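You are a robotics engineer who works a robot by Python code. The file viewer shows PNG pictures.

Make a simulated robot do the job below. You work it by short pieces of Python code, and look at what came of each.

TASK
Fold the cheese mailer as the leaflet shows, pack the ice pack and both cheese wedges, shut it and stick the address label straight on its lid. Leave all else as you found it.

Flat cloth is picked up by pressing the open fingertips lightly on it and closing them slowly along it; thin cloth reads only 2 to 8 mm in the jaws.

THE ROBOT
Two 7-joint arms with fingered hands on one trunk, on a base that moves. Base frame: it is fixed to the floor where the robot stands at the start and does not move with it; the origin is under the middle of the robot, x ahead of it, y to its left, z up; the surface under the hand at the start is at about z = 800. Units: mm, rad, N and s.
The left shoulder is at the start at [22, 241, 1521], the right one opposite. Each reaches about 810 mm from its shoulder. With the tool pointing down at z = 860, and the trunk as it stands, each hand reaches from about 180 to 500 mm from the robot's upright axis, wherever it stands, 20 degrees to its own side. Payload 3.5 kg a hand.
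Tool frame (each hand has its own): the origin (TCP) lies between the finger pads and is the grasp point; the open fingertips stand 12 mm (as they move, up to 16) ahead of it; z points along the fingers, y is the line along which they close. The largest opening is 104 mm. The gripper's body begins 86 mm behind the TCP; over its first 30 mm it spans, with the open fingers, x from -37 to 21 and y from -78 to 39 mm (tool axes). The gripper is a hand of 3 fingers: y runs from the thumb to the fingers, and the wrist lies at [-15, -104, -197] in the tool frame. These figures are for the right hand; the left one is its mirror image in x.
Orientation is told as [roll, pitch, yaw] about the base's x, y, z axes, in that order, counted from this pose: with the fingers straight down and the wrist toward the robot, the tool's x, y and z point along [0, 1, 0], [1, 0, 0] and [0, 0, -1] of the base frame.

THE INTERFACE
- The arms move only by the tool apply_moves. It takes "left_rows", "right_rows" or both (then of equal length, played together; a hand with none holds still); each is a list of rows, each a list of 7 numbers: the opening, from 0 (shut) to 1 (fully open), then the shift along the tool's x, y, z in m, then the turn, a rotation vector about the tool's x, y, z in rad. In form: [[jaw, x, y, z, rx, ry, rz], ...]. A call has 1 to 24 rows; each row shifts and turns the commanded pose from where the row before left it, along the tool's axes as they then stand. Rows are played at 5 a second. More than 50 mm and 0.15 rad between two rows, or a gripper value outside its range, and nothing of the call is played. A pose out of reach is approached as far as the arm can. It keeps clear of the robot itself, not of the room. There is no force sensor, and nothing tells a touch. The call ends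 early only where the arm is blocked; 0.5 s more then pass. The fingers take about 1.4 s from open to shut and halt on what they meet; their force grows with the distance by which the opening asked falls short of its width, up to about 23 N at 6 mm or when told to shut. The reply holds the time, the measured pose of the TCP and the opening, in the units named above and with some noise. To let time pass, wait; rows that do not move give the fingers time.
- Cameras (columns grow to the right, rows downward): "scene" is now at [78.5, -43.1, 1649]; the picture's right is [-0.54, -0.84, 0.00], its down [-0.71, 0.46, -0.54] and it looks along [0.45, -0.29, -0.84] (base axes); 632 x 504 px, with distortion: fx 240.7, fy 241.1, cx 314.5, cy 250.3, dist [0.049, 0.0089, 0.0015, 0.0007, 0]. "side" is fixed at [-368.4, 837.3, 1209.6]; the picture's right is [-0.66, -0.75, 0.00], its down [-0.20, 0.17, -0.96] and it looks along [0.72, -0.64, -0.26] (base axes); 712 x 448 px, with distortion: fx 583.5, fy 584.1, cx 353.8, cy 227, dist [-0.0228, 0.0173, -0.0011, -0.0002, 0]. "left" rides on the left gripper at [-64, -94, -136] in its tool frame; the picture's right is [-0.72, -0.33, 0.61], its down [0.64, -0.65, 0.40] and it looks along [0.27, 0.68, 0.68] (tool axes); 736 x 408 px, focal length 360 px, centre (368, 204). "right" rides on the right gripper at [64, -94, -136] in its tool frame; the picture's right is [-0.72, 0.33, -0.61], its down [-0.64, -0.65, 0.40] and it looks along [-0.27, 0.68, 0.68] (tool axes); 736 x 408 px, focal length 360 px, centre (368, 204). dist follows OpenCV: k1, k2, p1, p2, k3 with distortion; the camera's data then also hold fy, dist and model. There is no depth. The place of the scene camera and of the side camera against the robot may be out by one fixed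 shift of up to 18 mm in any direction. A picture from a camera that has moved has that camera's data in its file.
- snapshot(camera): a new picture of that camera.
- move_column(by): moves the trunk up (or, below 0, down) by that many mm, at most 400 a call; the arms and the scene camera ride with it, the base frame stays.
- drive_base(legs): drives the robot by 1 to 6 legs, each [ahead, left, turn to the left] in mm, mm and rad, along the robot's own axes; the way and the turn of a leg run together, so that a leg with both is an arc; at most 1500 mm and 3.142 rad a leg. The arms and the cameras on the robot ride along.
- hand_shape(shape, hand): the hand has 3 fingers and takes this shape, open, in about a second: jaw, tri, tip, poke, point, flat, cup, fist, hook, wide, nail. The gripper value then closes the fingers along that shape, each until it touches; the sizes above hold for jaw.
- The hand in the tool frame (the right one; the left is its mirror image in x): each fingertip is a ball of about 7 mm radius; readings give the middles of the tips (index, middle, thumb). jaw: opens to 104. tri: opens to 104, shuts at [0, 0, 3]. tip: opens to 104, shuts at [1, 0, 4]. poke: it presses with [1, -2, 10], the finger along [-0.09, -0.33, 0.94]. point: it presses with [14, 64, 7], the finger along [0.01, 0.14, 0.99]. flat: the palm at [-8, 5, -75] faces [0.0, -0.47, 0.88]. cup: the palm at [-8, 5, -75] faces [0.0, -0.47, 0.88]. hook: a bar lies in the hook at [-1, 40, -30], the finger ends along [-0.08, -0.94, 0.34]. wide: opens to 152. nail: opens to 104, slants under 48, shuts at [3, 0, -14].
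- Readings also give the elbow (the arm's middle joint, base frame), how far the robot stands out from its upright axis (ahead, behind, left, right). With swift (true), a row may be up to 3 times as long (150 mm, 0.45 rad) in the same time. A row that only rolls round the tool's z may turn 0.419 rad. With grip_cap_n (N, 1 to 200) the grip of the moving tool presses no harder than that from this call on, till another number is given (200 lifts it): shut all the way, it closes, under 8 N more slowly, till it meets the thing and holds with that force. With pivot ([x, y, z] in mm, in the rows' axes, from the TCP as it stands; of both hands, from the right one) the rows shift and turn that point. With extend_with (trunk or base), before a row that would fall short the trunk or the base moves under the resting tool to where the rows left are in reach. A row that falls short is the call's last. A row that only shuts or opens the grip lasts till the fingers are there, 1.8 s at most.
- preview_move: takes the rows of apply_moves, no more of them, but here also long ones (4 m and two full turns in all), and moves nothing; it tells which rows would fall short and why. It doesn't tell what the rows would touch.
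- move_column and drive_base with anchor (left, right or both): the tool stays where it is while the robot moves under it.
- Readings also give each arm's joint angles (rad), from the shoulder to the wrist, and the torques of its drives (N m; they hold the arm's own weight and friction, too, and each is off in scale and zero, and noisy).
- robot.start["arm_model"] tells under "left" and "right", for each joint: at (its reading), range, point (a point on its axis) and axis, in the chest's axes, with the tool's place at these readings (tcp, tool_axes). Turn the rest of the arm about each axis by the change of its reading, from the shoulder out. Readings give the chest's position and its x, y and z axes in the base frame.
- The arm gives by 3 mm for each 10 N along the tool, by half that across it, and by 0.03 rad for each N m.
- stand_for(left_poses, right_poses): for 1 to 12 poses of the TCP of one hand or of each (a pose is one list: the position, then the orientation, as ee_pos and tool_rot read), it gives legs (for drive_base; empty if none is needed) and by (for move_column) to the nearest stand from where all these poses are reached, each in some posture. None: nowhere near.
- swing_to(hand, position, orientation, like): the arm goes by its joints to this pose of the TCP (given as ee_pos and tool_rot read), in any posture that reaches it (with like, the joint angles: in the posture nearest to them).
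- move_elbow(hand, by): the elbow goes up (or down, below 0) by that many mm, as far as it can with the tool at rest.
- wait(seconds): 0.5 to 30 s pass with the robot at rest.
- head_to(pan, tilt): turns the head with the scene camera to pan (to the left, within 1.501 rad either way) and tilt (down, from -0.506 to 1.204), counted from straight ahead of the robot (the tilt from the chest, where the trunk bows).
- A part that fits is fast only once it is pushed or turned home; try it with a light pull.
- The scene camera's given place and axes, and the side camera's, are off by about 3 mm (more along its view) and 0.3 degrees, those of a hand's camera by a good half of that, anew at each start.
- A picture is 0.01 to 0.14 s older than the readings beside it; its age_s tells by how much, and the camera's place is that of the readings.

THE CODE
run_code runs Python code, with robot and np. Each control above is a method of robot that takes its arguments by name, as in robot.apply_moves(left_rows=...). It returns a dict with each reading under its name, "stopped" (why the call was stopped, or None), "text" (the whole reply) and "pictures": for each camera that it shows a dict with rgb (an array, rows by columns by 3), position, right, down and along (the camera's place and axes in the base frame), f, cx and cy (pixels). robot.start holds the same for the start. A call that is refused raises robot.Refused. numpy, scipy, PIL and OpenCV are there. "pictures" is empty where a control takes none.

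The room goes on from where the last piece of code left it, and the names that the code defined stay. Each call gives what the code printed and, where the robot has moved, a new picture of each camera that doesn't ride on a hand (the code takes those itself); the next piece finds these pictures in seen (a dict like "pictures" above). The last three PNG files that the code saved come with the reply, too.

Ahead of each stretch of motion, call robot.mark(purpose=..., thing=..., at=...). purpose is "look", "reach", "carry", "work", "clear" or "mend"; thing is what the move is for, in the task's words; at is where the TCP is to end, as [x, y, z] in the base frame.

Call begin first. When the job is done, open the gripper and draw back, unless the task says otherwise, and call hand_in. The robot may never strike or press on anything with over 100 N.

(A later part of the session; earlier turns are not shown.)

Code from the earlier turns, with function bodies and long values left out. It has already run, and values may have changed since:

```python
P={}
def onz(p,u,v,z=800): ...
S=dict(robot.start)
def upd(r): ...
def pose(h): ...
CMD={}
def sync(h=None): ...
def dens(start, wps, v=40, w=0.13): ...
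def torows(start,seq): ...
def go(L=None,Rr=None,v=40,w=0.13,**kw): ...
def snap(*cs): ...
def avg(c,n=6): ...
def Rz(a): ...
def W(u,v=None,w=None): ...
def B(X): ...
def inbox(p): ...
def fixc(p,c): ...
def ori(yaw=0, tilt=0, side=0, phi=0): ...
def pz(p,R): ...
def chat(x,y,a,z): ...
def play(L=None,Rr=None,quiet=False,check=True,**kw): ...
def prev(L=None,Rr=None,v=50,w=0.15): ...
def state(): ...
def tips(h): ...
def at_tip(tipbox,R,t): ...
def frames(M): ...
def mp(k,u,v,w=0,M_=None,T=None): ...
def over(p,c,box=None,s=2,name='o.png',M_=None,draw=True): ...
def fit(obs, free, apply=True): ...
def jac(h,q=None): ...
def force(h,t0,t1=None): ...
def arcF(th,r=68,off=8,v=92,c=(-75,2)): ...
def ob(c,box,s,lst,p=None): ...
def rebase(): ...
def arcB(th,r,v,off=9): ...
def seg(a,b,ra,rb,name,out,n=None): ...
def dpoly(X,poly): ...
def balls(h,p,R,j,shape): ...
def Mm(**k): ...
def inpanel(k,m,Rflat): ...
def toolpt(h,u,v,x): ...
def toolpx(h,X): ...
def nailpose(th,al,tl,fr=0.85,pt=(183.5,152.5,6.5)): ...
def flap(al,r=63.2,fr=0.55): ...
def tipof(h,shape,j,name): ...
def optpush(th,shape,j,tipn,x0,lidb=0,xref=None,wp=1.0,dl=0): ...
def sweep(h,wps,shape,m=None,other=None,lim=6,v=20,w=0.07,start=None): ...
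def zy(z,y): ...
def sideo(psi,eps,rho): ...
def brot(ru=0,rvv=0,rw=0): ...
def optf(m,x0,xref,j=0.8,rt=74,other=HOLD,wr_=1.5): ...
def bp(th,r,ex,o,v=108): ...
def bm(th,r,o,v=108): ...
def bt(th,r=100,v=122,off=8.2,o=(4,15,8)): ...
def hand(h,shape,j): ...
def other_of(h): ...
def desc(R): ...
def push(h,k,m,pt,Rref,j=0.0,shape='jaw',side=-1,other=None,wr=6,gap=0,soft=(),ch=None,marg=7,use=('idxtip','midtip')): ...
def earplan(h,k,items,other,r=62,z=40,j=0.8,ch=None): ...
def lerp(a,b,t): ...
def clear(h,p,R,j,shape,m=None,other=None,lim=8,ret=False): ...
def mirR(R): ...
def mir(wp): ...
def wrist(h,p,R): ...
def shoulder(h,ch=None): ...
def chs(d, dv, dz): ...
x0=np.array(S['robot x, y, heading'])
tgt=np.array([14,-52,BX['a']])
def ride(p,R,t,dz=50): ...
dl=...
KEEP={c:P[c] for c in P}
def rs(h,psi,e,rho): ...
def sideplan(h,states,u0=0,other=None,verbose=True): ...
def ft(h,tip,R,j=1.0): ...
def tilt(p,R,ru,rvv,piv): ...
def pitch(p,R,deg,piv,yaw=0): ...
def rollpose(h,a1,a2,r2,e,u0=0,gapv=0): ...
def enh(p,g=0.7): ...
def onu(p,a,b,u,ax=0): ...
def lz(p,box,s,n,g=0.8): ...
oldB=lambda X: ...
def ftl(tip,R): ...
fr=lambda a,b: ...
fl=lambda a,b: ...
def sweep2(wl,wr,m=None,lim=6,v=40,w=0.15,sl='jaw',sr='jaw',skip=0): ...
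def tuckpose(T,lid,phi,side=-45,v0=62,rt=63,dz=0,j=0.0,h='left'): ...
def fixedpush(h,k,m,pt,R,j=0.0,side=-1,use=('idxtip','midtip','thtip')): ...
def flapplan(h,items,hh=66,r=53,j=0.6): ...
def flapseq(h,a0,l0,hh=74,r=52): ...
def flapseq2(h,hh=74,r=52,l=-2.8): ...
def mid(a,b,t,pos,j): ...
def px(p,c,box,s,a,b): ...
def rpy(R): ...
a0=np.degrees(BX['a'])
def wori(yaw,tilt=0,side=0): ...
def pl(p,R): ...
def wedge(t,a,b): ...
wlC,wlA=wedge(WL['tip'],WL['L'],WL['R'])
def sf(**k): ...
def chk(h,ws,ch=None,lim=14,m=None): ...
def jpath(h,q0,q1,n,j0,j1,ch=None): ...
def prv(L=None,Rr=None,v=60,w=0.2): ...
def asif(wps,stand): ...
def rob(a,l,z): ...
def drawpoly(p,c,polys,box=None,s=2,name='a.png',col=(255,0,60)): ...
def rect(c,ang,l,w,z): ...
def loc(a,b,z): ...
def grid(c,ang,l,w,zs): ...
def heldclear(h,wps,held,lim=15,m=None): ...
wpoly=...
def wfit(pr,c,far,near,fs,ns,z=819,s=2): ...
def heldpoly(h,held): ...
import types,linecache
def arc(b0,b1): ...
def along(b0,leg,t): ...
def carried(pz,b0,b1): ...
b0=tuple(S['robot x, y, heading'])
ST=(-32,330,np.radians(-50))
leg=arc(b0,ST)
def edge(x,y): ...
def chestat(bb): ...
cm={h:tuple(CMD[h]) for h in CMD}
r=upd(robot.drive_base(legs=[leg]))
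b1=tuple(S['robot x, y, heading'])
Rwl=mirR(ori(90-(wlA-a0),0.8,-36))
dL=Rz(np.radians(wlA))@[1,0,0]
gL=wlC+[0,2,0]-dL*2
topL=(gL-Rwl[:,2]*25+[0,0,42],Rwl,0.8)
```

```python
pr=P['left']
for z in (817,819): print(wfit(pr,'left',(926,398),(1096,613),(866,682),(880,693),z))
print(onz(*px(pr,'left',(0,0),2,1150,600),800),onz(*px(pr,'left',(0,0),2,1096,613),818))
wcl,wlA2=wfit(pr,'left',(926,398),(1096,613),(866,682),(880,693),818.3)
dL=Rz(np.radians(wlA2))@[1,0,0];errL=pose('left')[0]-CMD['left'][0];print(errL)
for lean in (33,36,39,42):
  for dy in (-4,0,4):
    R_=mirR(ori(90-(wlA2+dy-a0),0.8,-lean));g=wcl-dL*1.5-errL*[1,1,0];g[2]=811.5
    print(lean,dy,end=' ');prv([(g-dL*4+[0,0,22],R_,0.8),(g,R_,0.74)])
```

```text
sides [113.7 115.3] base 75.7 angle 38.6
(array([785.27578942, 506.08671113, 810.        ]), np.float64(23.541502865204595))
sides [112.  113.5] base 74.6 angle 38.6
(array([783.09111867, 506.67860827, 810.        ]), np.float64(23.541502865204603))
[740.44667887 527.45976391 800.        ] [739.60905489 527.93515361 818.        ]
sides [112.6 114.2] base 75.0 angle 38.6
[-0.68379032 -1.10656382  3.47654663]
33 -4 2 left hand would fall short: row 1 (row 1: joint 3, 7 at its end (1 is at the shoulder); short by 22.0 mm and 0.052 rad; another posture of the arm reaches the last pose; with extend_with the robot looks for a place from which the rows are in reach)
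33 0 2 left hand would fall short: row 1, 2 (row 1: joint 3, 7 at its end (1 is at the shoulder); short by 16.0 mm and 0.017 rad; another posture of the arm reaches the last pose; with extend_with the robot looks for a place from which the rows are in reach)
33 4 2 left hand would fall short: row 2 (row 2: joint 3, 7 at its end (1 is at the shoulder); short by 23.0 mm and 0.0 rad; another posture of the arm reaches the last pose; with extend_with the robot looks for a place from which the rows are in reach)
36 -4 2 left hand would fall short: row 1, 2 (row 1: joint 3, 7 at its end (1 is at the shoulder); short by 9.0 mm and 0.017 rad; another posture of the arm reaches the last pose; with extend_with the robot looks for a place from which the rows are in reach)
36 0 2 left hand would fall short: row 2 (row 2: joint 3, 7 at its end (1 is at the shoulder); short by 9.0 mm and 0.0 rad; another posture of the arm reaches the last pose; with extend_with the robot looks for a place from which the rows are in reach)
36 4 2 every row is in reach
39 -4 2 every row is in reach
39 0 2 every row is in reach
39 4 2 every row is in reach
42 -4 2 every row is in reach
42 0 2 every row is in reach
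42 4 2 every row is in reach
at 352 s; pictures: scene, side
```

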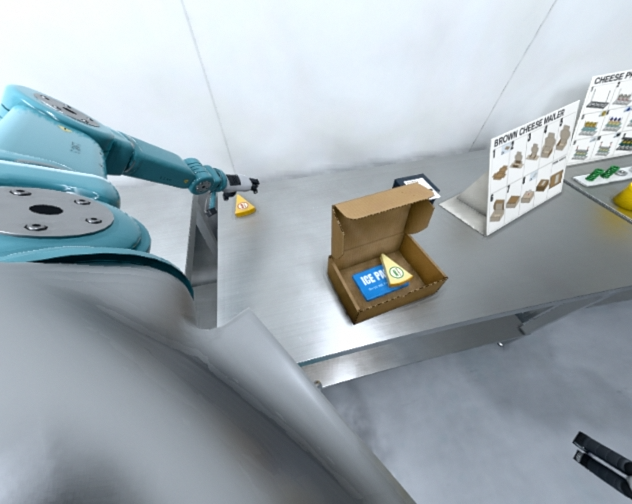

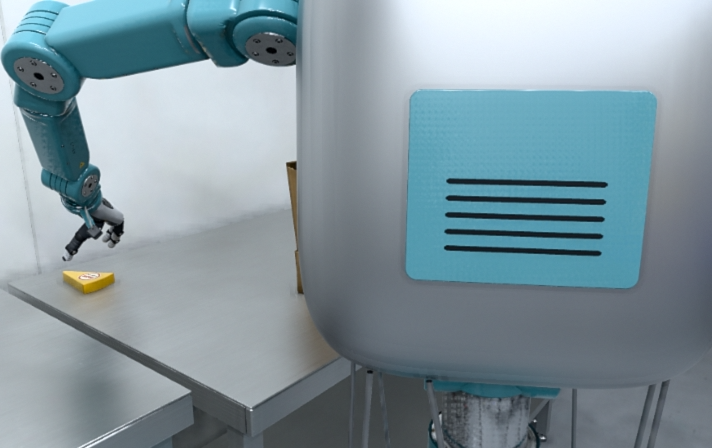

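```python
Rwl=mirR(ori(90-(wlA2+1-a0),0.8,-40));gL=wcl-dL*1.5-errL*[1,1,0];gL[2]=811.3
down=[(gL-dL*4+[0,0,22],Rwl,0.8,3),(gL,Rwl,0.74,2)]
b1=tuple(S['robot x, y, heading']);H=(-22,-62,0.27)
Rpl=mirR(ori(90,0.8,-40))
for yaw_,pos in [(0,(690,470,905)),(-12,(640,440,915)),(-20,(600,420,925))]:
    cp=(np.array(pos,float),Rz(np.radians(yaw_))@Rwl,0.3)
    up=[(gL+[0,0,40]-dL*10,Rwl,0.3),cp]
    cpH=carried(cp,b1,H);print('after drive',np.round(cpH[0]),np.round(B(cpH[0])))
    e=(W(-40,80,135),Rpl,0.3)
    back=[mid(cpH,e,0.3,(-70,400,140),0.3),mid(cpH,e,0.7,(-45,240,140),0.3),e,(W(-25,44,105),Rpl,0.3),(W(2,44,28),Rpl,0.3)]
    prv(down+up+asif(back,H))
    chk('left',down+up+asif(back,H),lim=-100)
```

```text
after drive [165. 653. 905.] [-76. 639. 105.]
22 every row is in reach
left 2 [462. 307.  33.] [ 0.9   1.31 -1.82  0.96 -1.57 -0.26  2.62] 0 0.0 {}
left 4 [466. 308.  11.] [ 0.86  1.22 -1.87  0.81 -1.68 -0.32  2.81] 0 0.0 {}
left 6 [456. 307.  51.] [ 0.91  1.39 -1.77  1.08 -1.41 -0.22  2.42] 0 0.0 {}
left 9 [366. 301. 105.] [ 1.03  1.67 -1.78  1.72 -0.36 -0.4   1.25] 0 0.0 {}
left 16 [153. 194. 140.] [ 1.    1.58 -1.7   2.32 -0.17 -0.79  0.79] 0 0.0 {}
left 21 [ 19. 102. 140.] [ 1.09  1.27 -1.7   2.32  0.   -0.69  0.39] 0 0.0 {}
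left 26 [-123.   29.  135.] [ 1.22  0.83 -1.77  2.18  0.2  -0.68  0.16] 0 0.0 {}
left 28 [-149.    0.  105.] [ 1.16  0.68 -1.76  2.01  0.16 -0.68  0.19] 0 0.0 {}
left 31 [-137.  -24.   28.] [ 1.01  0.58 -1.74  1.69  0.02 -0.47  0.21] 0 0.0 {}
after drive [171. 595. 915.] [-89. 582. 115.]
22 every row is in reach
left 2 [462. 307.  33.] [ 0.9   1.31 -1.82  0.96 -1.57 -0.26  2.62] 0 0.0 {}
left 4 [466. 308.  11.] [ 0.86  1.22 -1.87  0.81 -1.68 -0.32  2.81] 0 0.0 {}
left 6 [456. 307.  51.] [ 0.91  1.39 -1.77  1.08 -1.41 -0.22  2.42] 0 0.0 {}
left 11 [309. 288. 115.] [ 0.93  1.75 -1.72  1.89 -0.62 -0.37  1.35] 0 0.0 {}
left 16 [153. 194. 140.] [ 0.83  1.63 -1.53  2.28 -0.24 -0.58  0.76] 0 0.0 {}
left 21 [ 19. 102. 140.] [ 0.94  1.29 -1.52  2.3   0.09 -0.61  0.24] 0 0.0 {}
left 26 [-123.   29.  135.] [ 1.08  0.85 -1.61  2.18  0.27 -0.7   0.01] 0 0.0 {}
left 28 [-149.    0.  105.] [ 1.03  0.69 -1.61  2.01  0.22 -0.69  0.02] 0 0.0 {}
left 31 [-137.  -24.   28.] [ 0.92  0.59 -1.61  1.69  0.12 -0.48  0.03] 0 0.0 {}
after drive [171. 551. 925.] [-102.  539.  125.]
22 every row is in reach
left 2 [462. 307.  33.] [ 0.9   1.31 -1.82  0.96 -1.57 -0.26  2.62] 0 0.0 {}
left 4 [466. 308.  11.] [ 0.86  1.22 -1.87  0.81 -1.68 -0.32  2.81] 0 0.0 {}
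left 6 [456. 307.  51.] [ 0.91  1.39 -1.77  1.08 -1.41 -0.22  2.42] 0 0.0 {}
left 12 [265. 282. 125.] [ 0.89  1.8  -1.71  2.02 -0.76 -0.36  1.39] 0 0.0 {}
left 16 [153. 194. 140.] [ 0.73  1.66 -1.44  2.25 -0.3  -0.45  0.78] 0 0.0 {}
left 21 [ 19. 102. 140.] [ 0.84  1.3  -1.41  2.29  0.17 -0.56  0.13] 0 0.0 {}
left 26 [-123.   29.  135.] [ 0.98  0.84 -1.5   2.18  0.32 -0.72 -0.09] 0 0.0 {}
left 28 [-149.    0.  105.] [ 0.95  0.69 -1.51  2.01  0.26 -0.71 -0.08] 0 0.0 {}
left 31 [-137.  -24.   28.] [ 0.86  0.59 -1.52  1.69  0.18 -0.48 -0.09] 0 0.0 {}
at 352 s; pictures: scene, side
```

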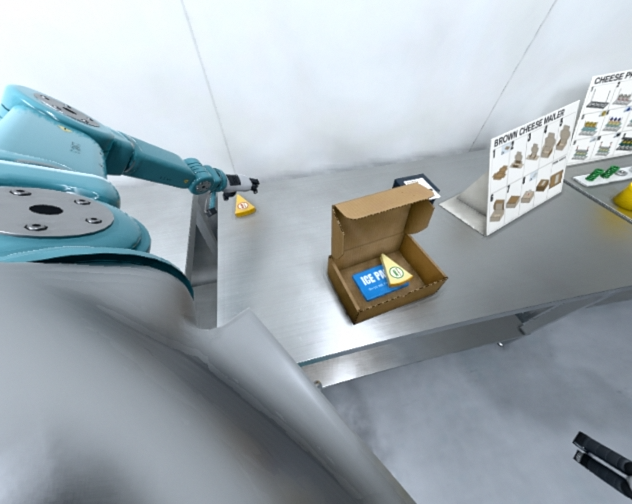

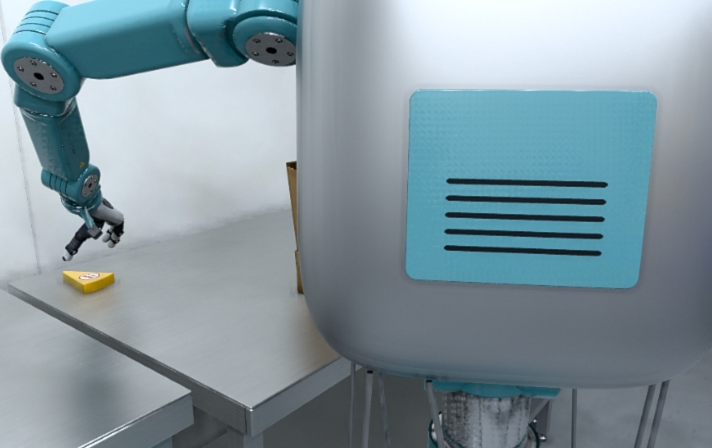

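```python
robot.mark(purpose='reach',thing='left cheese wedge',at=list(map(float,gL)))
go(L=down);Ql=Rz(np.radians(wlA2))
print(np.round((W(tips('left'))-wcl)@Ql+[0,0,10],1))
snap('left');drawpoly(P['left'],'left',[wpoly(wcl,wlA2,818.5),wpoly(wcl,wlA2,800)])
```

```text
left box [466.6 303.5  15.3] gap 76.8 err [ 0.4 -4.2  4. ] [0.004 0.003 0.003] q [0.871, 1.229, -1.847, 0.833, -1.674, -0.295, 2.779]
right box [-429.6  -61.5  133.2] gap 31.0 err [ 0.8 -3.4 -1.8] [ 0.003 -0.004 -0.003] q [0.257, 1.031, -0.431, 2.077, 1.403, -1.012, -1.199]
[[ -1.5 -49.    8.9]
 [ 11.5 -47.6  19.1]
 [  0.4  42.4  12. ]]
at 354 s; pictures: scene, side, a.png
```

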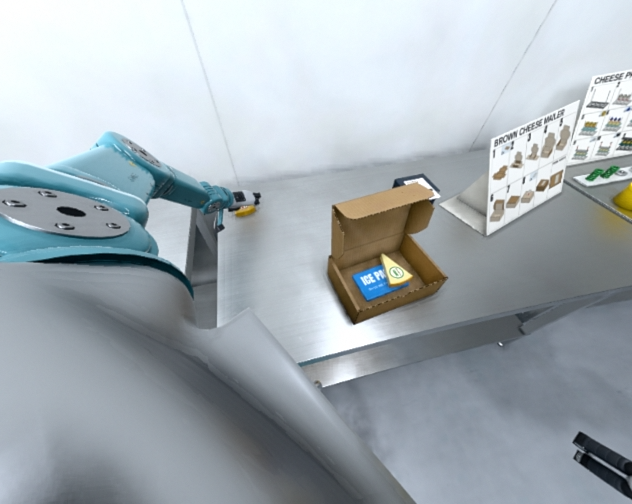

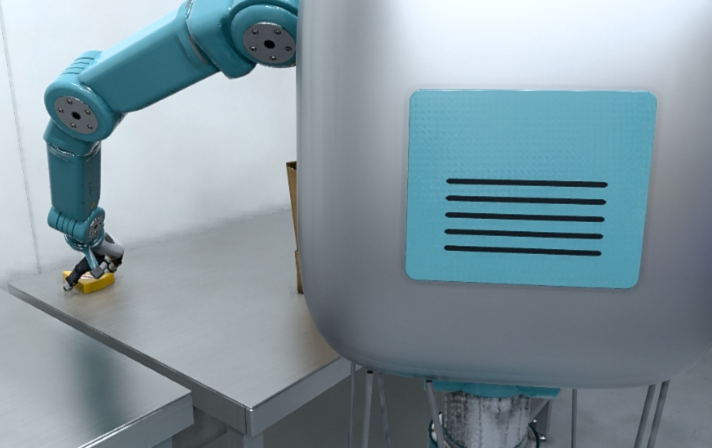

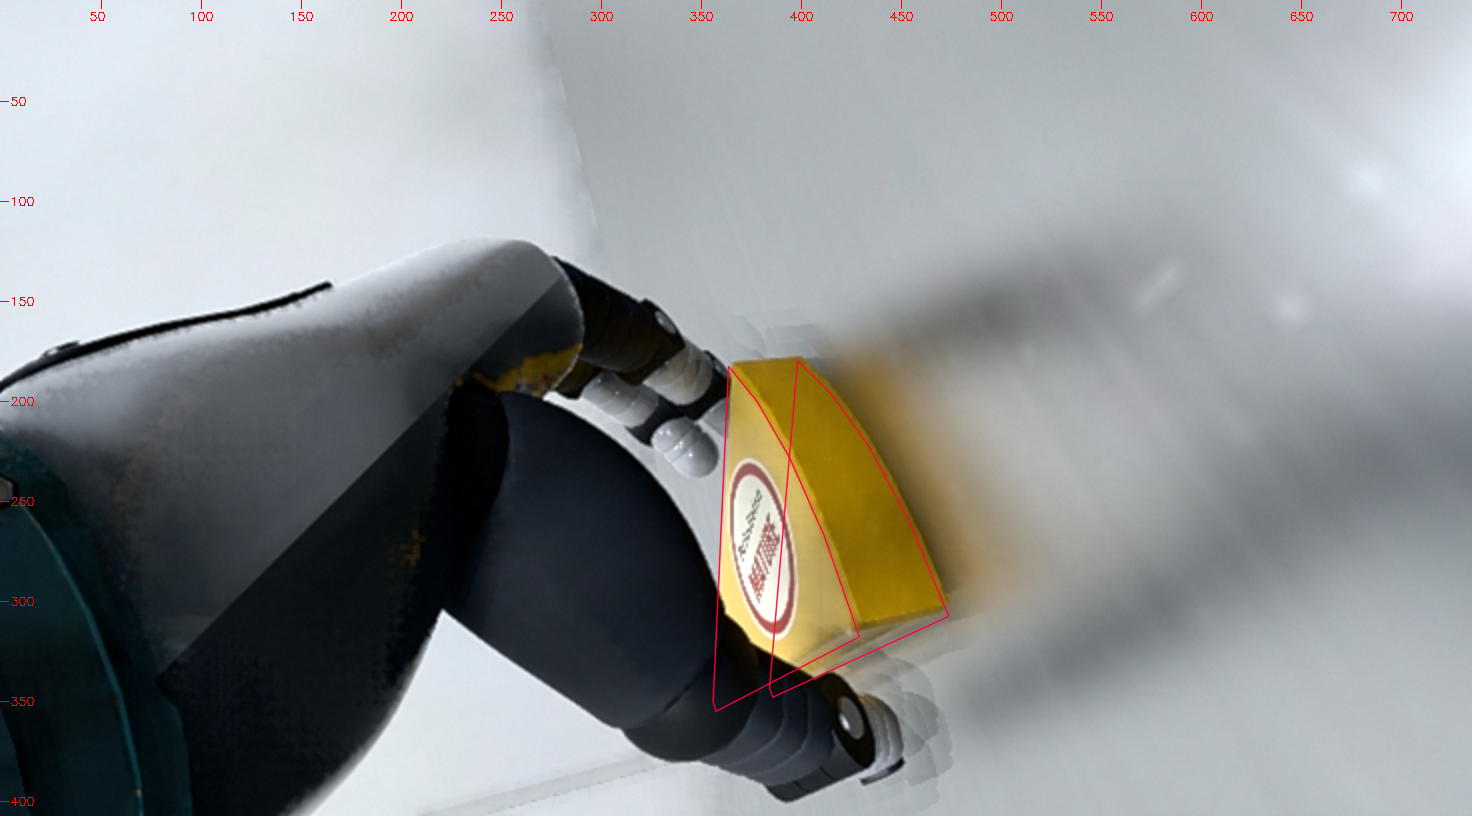

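```python
gL=gL+[0,0,-1.2]+Ql@[0,1,0]
go(L=[(gL,Rwl,0.68,1)],quiet=True)
go(L=[(gL,Rwl,0.3,1)],quiet=True,grip_cap_n=10);g0=S['left_finger_gap'];print(g0,np.round((W(tips('left'))-wcl)@Ql+[0,0,10],1))
wcl2=wcl+Ql@[0,-1.5,0]
pT,RT=pose('left');heldL=(np.array(wpoly(wcl2,wlA2,818.5)+wpoly(wcl2,wlA2,800))-pT)@RT
snap('left');drawpoly(P['left'],'left',heldpoly('left',heldL))
cp=(np.array([595,395,922.]),Rz(np.radians(-21))@Rwl,0.3)
robot.mark(purpose='carry',thing='left cheese wedge',at=list(map(float,W(2,44,29))))
if 42<g0<54:
    go(L=[(gL+[0,0,42]-dL*10,Rwl,0.3,2)],quiet=True);snap('left');print(S['left_finger_gap']);drawpoly(P['left'],'left',heldpoly('left',heldL),name='b.png')
    if abs(S['left_finger_gap']-g0)<3.5:
        go(L=[cp],v=40);snap('left');drawpoly(P['left'],'left',heldpoly('left',heldL),name='c.png')
```

```text
56.1 [[ -1.7 -40.9   8.1]
 [ 11.3 -26.3  19. ]
 [  0.6  36.2  11.4]]
at 355 s; pictures: scene, side, a.png
```

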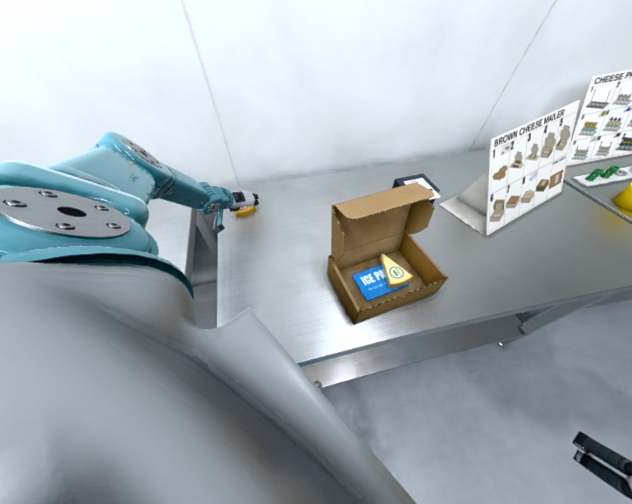

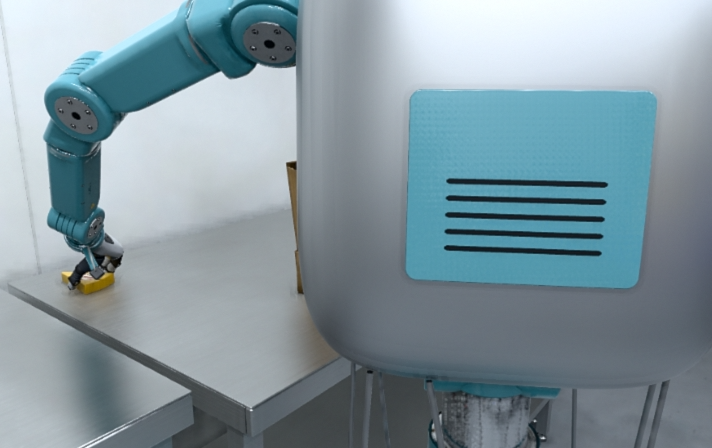

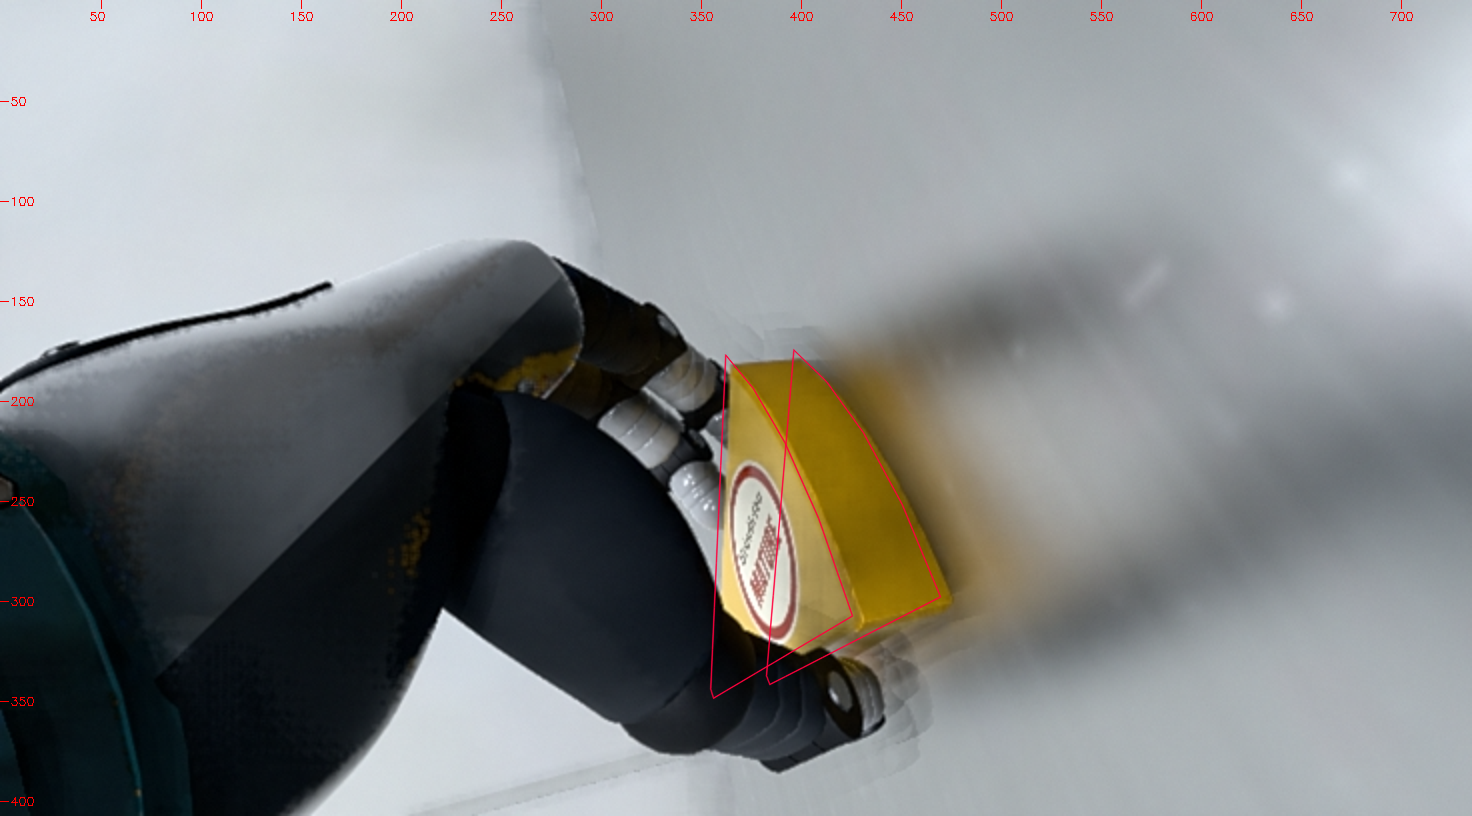

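```python
gL=gL+[0,0,1.7]+Ql@[-1,2.5,0]
robot.mark(purpose='mend',thing='grip on the left cheese wedge',at=list(map(float,gL)))
go(L=[(gL,Rwl,0.66,2)],quiet=True);print(np.round((W(tips('left'))-wcl)@Ql+[0,0,10],1))
go(L=[(gL,Rwl,0.3,1)],quiet=True);g0=S['left_finger_gap'];print(g0,np.round((W(tips('left'))-wcl)@Ql+[0,0,10],1))
wcl2=wcl+Ql@[0,2,0]
pT,RT=pose('left');heldL=(np.array(wpoly(wcl2,wlA2,818.5)+wpoly(wcl2,wlA2,800))-pT)@RT
snap('left');drawpoly(P['left'],'left',heldpoly('left',heldL))
```

```text
[[ -3.4 -40.    9.3]
 [  9.7 -39.8  19.3]
 [ -2.4  44.6  12.2]]
45.1 [[ -3.9 -26.4   8.9]
 [  7.8 -23.3  19.5]
 [ -1.7  34.6  13. ]]
at 357 s; pictures: scene, side, a.png
```

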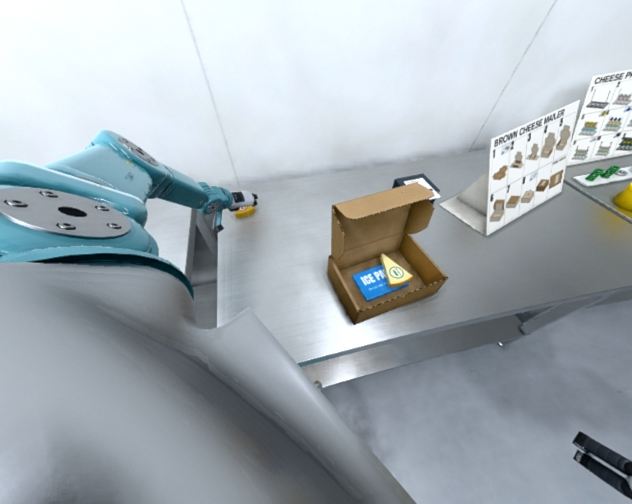

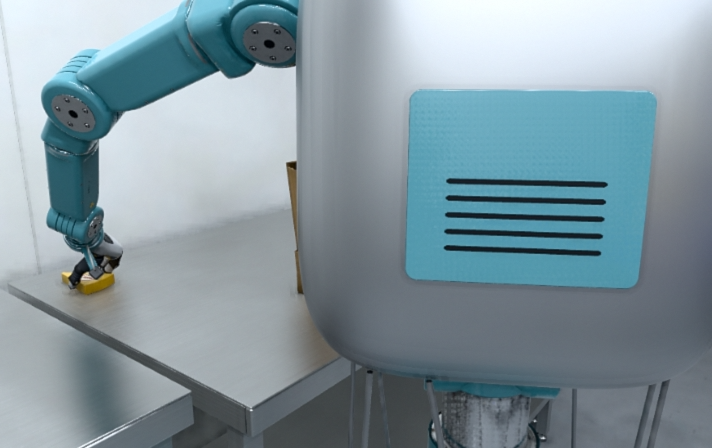

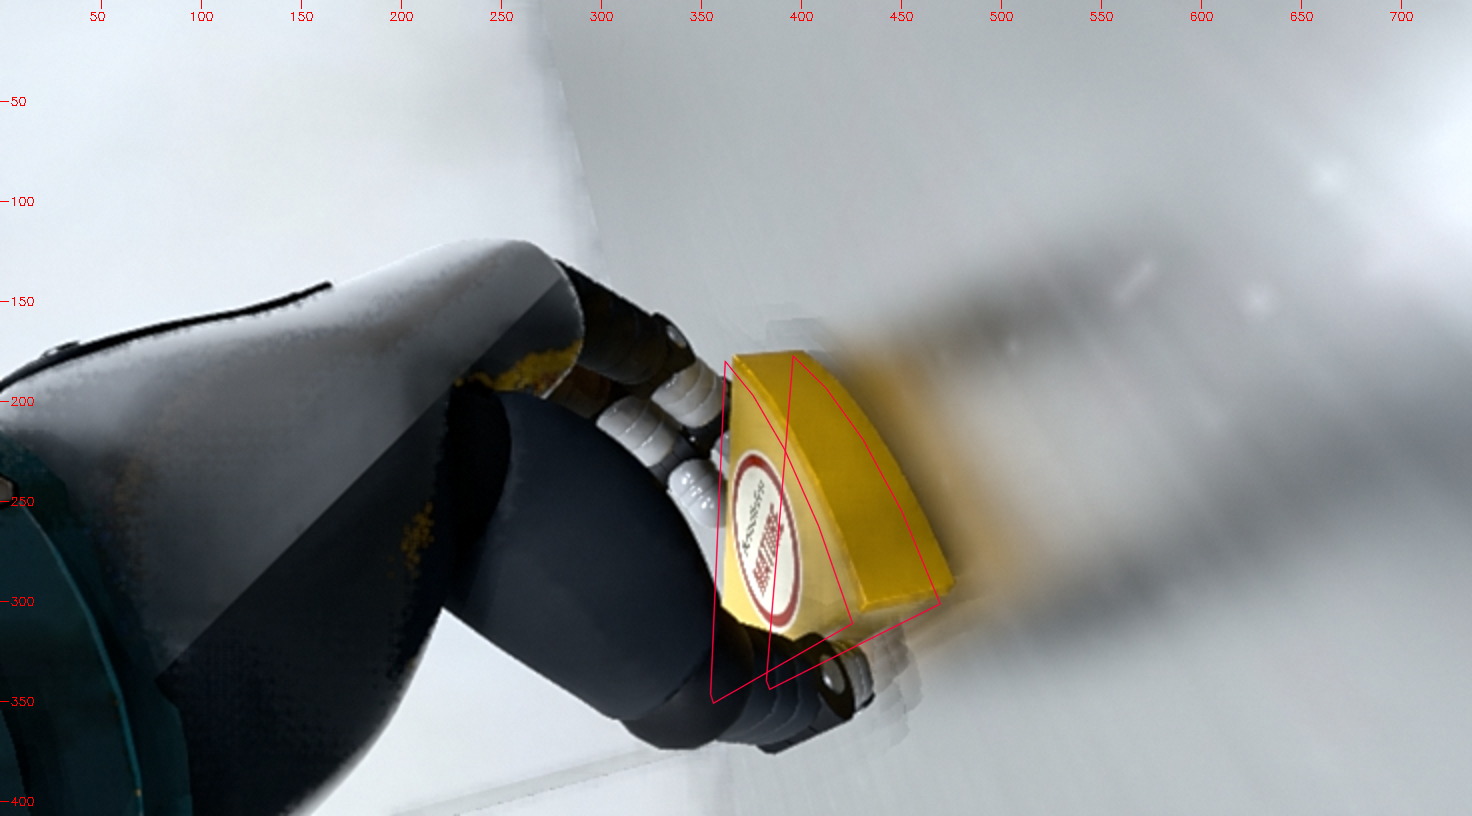

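```python
pr=P['left'];print(wfit(pr,'left',(734,356),(864,611),(723,600),(800,640),818.3))
robot.mark(purpose='carry',thing='left cheese wedge',at=list(map(float,W(2,44,29))))
go(L=[(gL+[0,0,42]-dL*10,Rwl,0.3,3)],quiet=True);snap('left');print(S['left_finger_gap'],S['left_fingertips']);drawpoly(P['left'],'left',heldpoly('left',heldL),name='b.png')
if abs(S['left_finger_gap']-g0)<3.5:
    go(L=[cp],v=40);snap('left');drawpoly(P['left'],'left',heldpoly('left',heldL),name='c.png')
```

```text
sides [ 98.1 100.1] base 71.5 angle 42.3
(array([777.48523147, 508.12478398, 810.        ]), np.float64(22.461890221864913))
43.9 [[-5.6, 28.4, 4.0], [11.5, 24.8, 2.6], [-0.1, -32.3, 3.3]]
left box [251.5 257.8 126.1] gap 43.7 err [-1.1 -1.8  4.1] [ 0.003 -0.005  0.004] q [0.845, 1.758, -1.627, 2.054, -0.572, -0.4, 1.196]
right box [-429.8  -61.6  133.1] gap 31.0 err [ 0.6 -3.6 -1.9] [ 0.003 -0.004 -0.003] q [0.257, 1.031, -0.431, 2.077, 1.403, -1.012, -1.199]
at 360 s; pictures: scene, side, b.png, c.png
```

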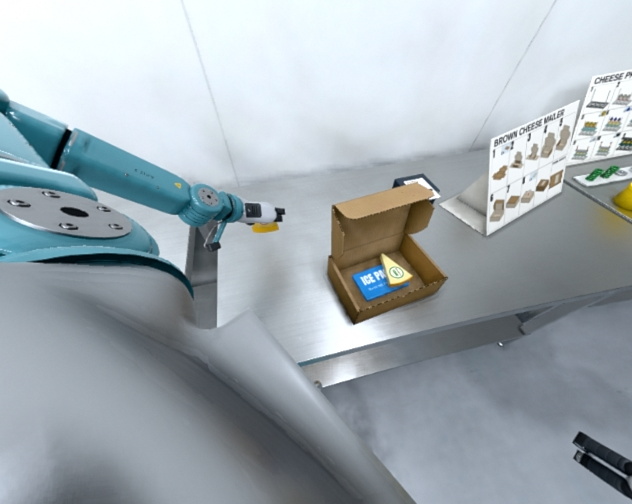

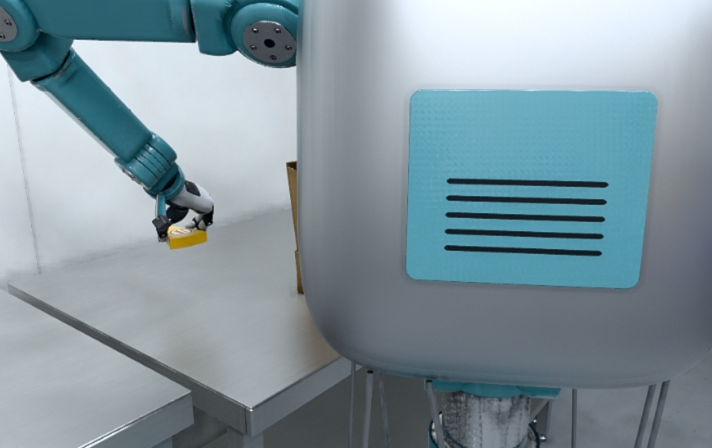

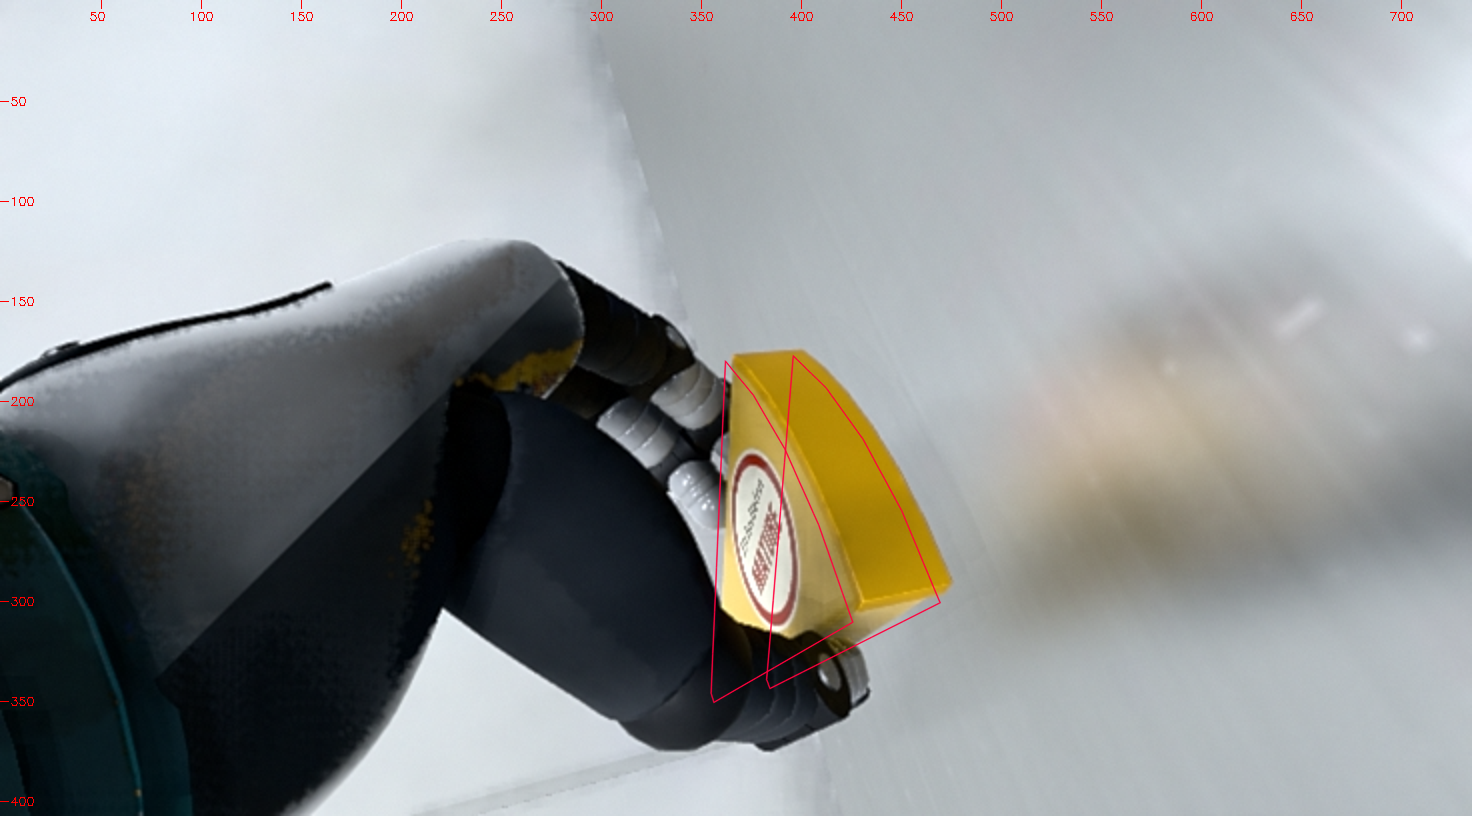

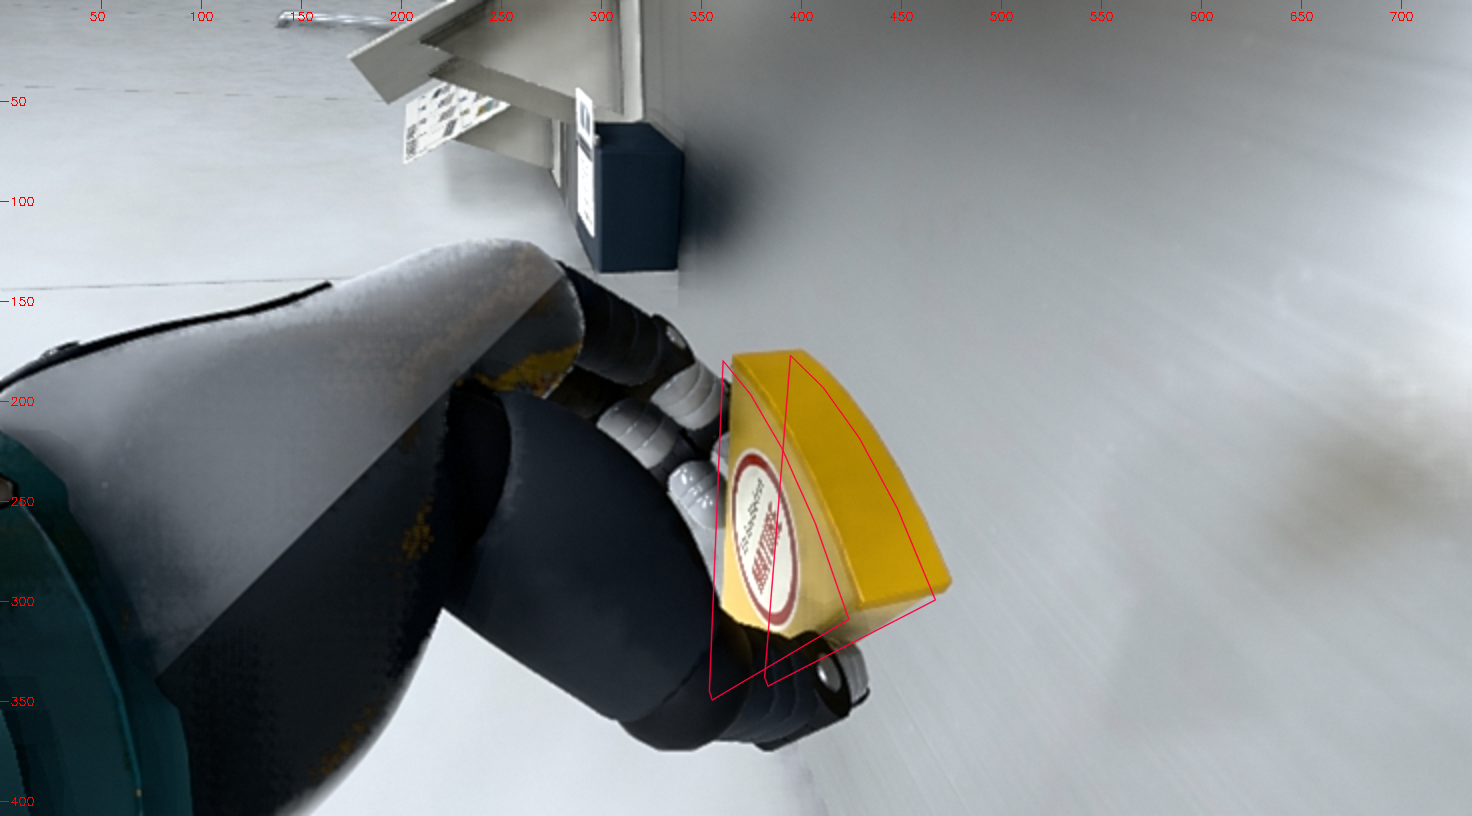

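```python
KEEP['lab_side']=avg('left',4)
Ql2=Rz(np.radians(wlA2));wcl2=wcl+Ql2@[-5.5,3,0];heldL=(np.array(wpoly(wcl2,wlA2+1,818.5)+wpoly(wcl2,wlA2+1,800))-pT)@RT
b1=tuple(S['robot x, y, heading']);H=(-3,-60,0.275);leg=arc(b1,H);print(leg);bad=False
for t in np.linspace(0,1,7):
    bb=along(b1,leg,t);o=[]
    for h in ('left','right'):
        p,R,j=carried(CMD[h],b1,bb);c=clear(h,p,R,j,'jaw',lim=60);o+=[np.round(p),c];bad|=bool(c)
    print(np.round(bb,2),round(edge(*bb[:2])),o)
if not bad:
    cm={h:tuple(CMD[h]) for h in CMD}
    r=upd(robot.drive_base(legs=[leg]));print(r['stopped'],S['robot x, y, heading'],S['chest position'])
    r=upd(robot.head_to(pan=-0.08,tilt=1.0))
    b2=tuple(S['robot x, y, heading'])
    for h in CMD: CMD[h]=list(carried(cm[h],b1,b2))
    state()
    for c in ['left','scene','side','right']: avg(c,3)
    drawpoly(P['left'],'left',heldpoly('left',heldL),name='a.png');over(P['right'],'right',None,2,'b.png');over(P['scene'],'scene',(190,150,410,330),5,'c.png')
```

```text
[152.35520305420425, -385.8261518041894, 1.1320000000000001]
[-36.4  331.6   -0.86] 266 [array([595., 395., 922.]), {}, array([  44., -119.,  935.]), {}]
[-62.43 267.66  -0.67] 303 [array([546., 448., 922.]), {}, array([ 101., -160.,  935.]), {}]
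[-76.   199.97  -0.48] 328 [array([488., 492., 922.]), {}, array([ 165., -189.,  935.]), {}]
[-76.64 130.94  -0.29] 341 [array([422., 523., 922.]), {}, array([ 233., -206.,  935.]), {}]
[-64.32  63.02  -0.1 ] 341 [array([352., 542., 922.]), {}, array([ 303., -210.,  935.]), {}]
[-39.48  -1.39   0.09] 328 [array([280., 547., 922.]), {}, array([ 373., -201.,  935.]), {}]
[ -3.   -60.     0.28] 303 [array([208., 539., 922.]), {}, array([ 439., -178.,  935.]), {}]
None [-5.1, -65.3, 0.279] [26.8, -53.6, 1275.8]
left box [-72.7 513.7 126.5] gap 43.6 err [ 4.7 -0.1  4.5] [0.004 0.    0.002] q [0.846, 1.758, -1.627, 2.053, -0.572, -0.396, 1.197]
right box [ -69.1 -239.5  133.6] gap 31.0 err [ 6.4 -0.  -1.4] [ 0.005  0.004 -0.001] q [0.257, 1.031, -0.431, 2.077, 1.403, -1.012, -1.199]
at 365 s; pictures: scene, side, a.png, b.png, c.png
```

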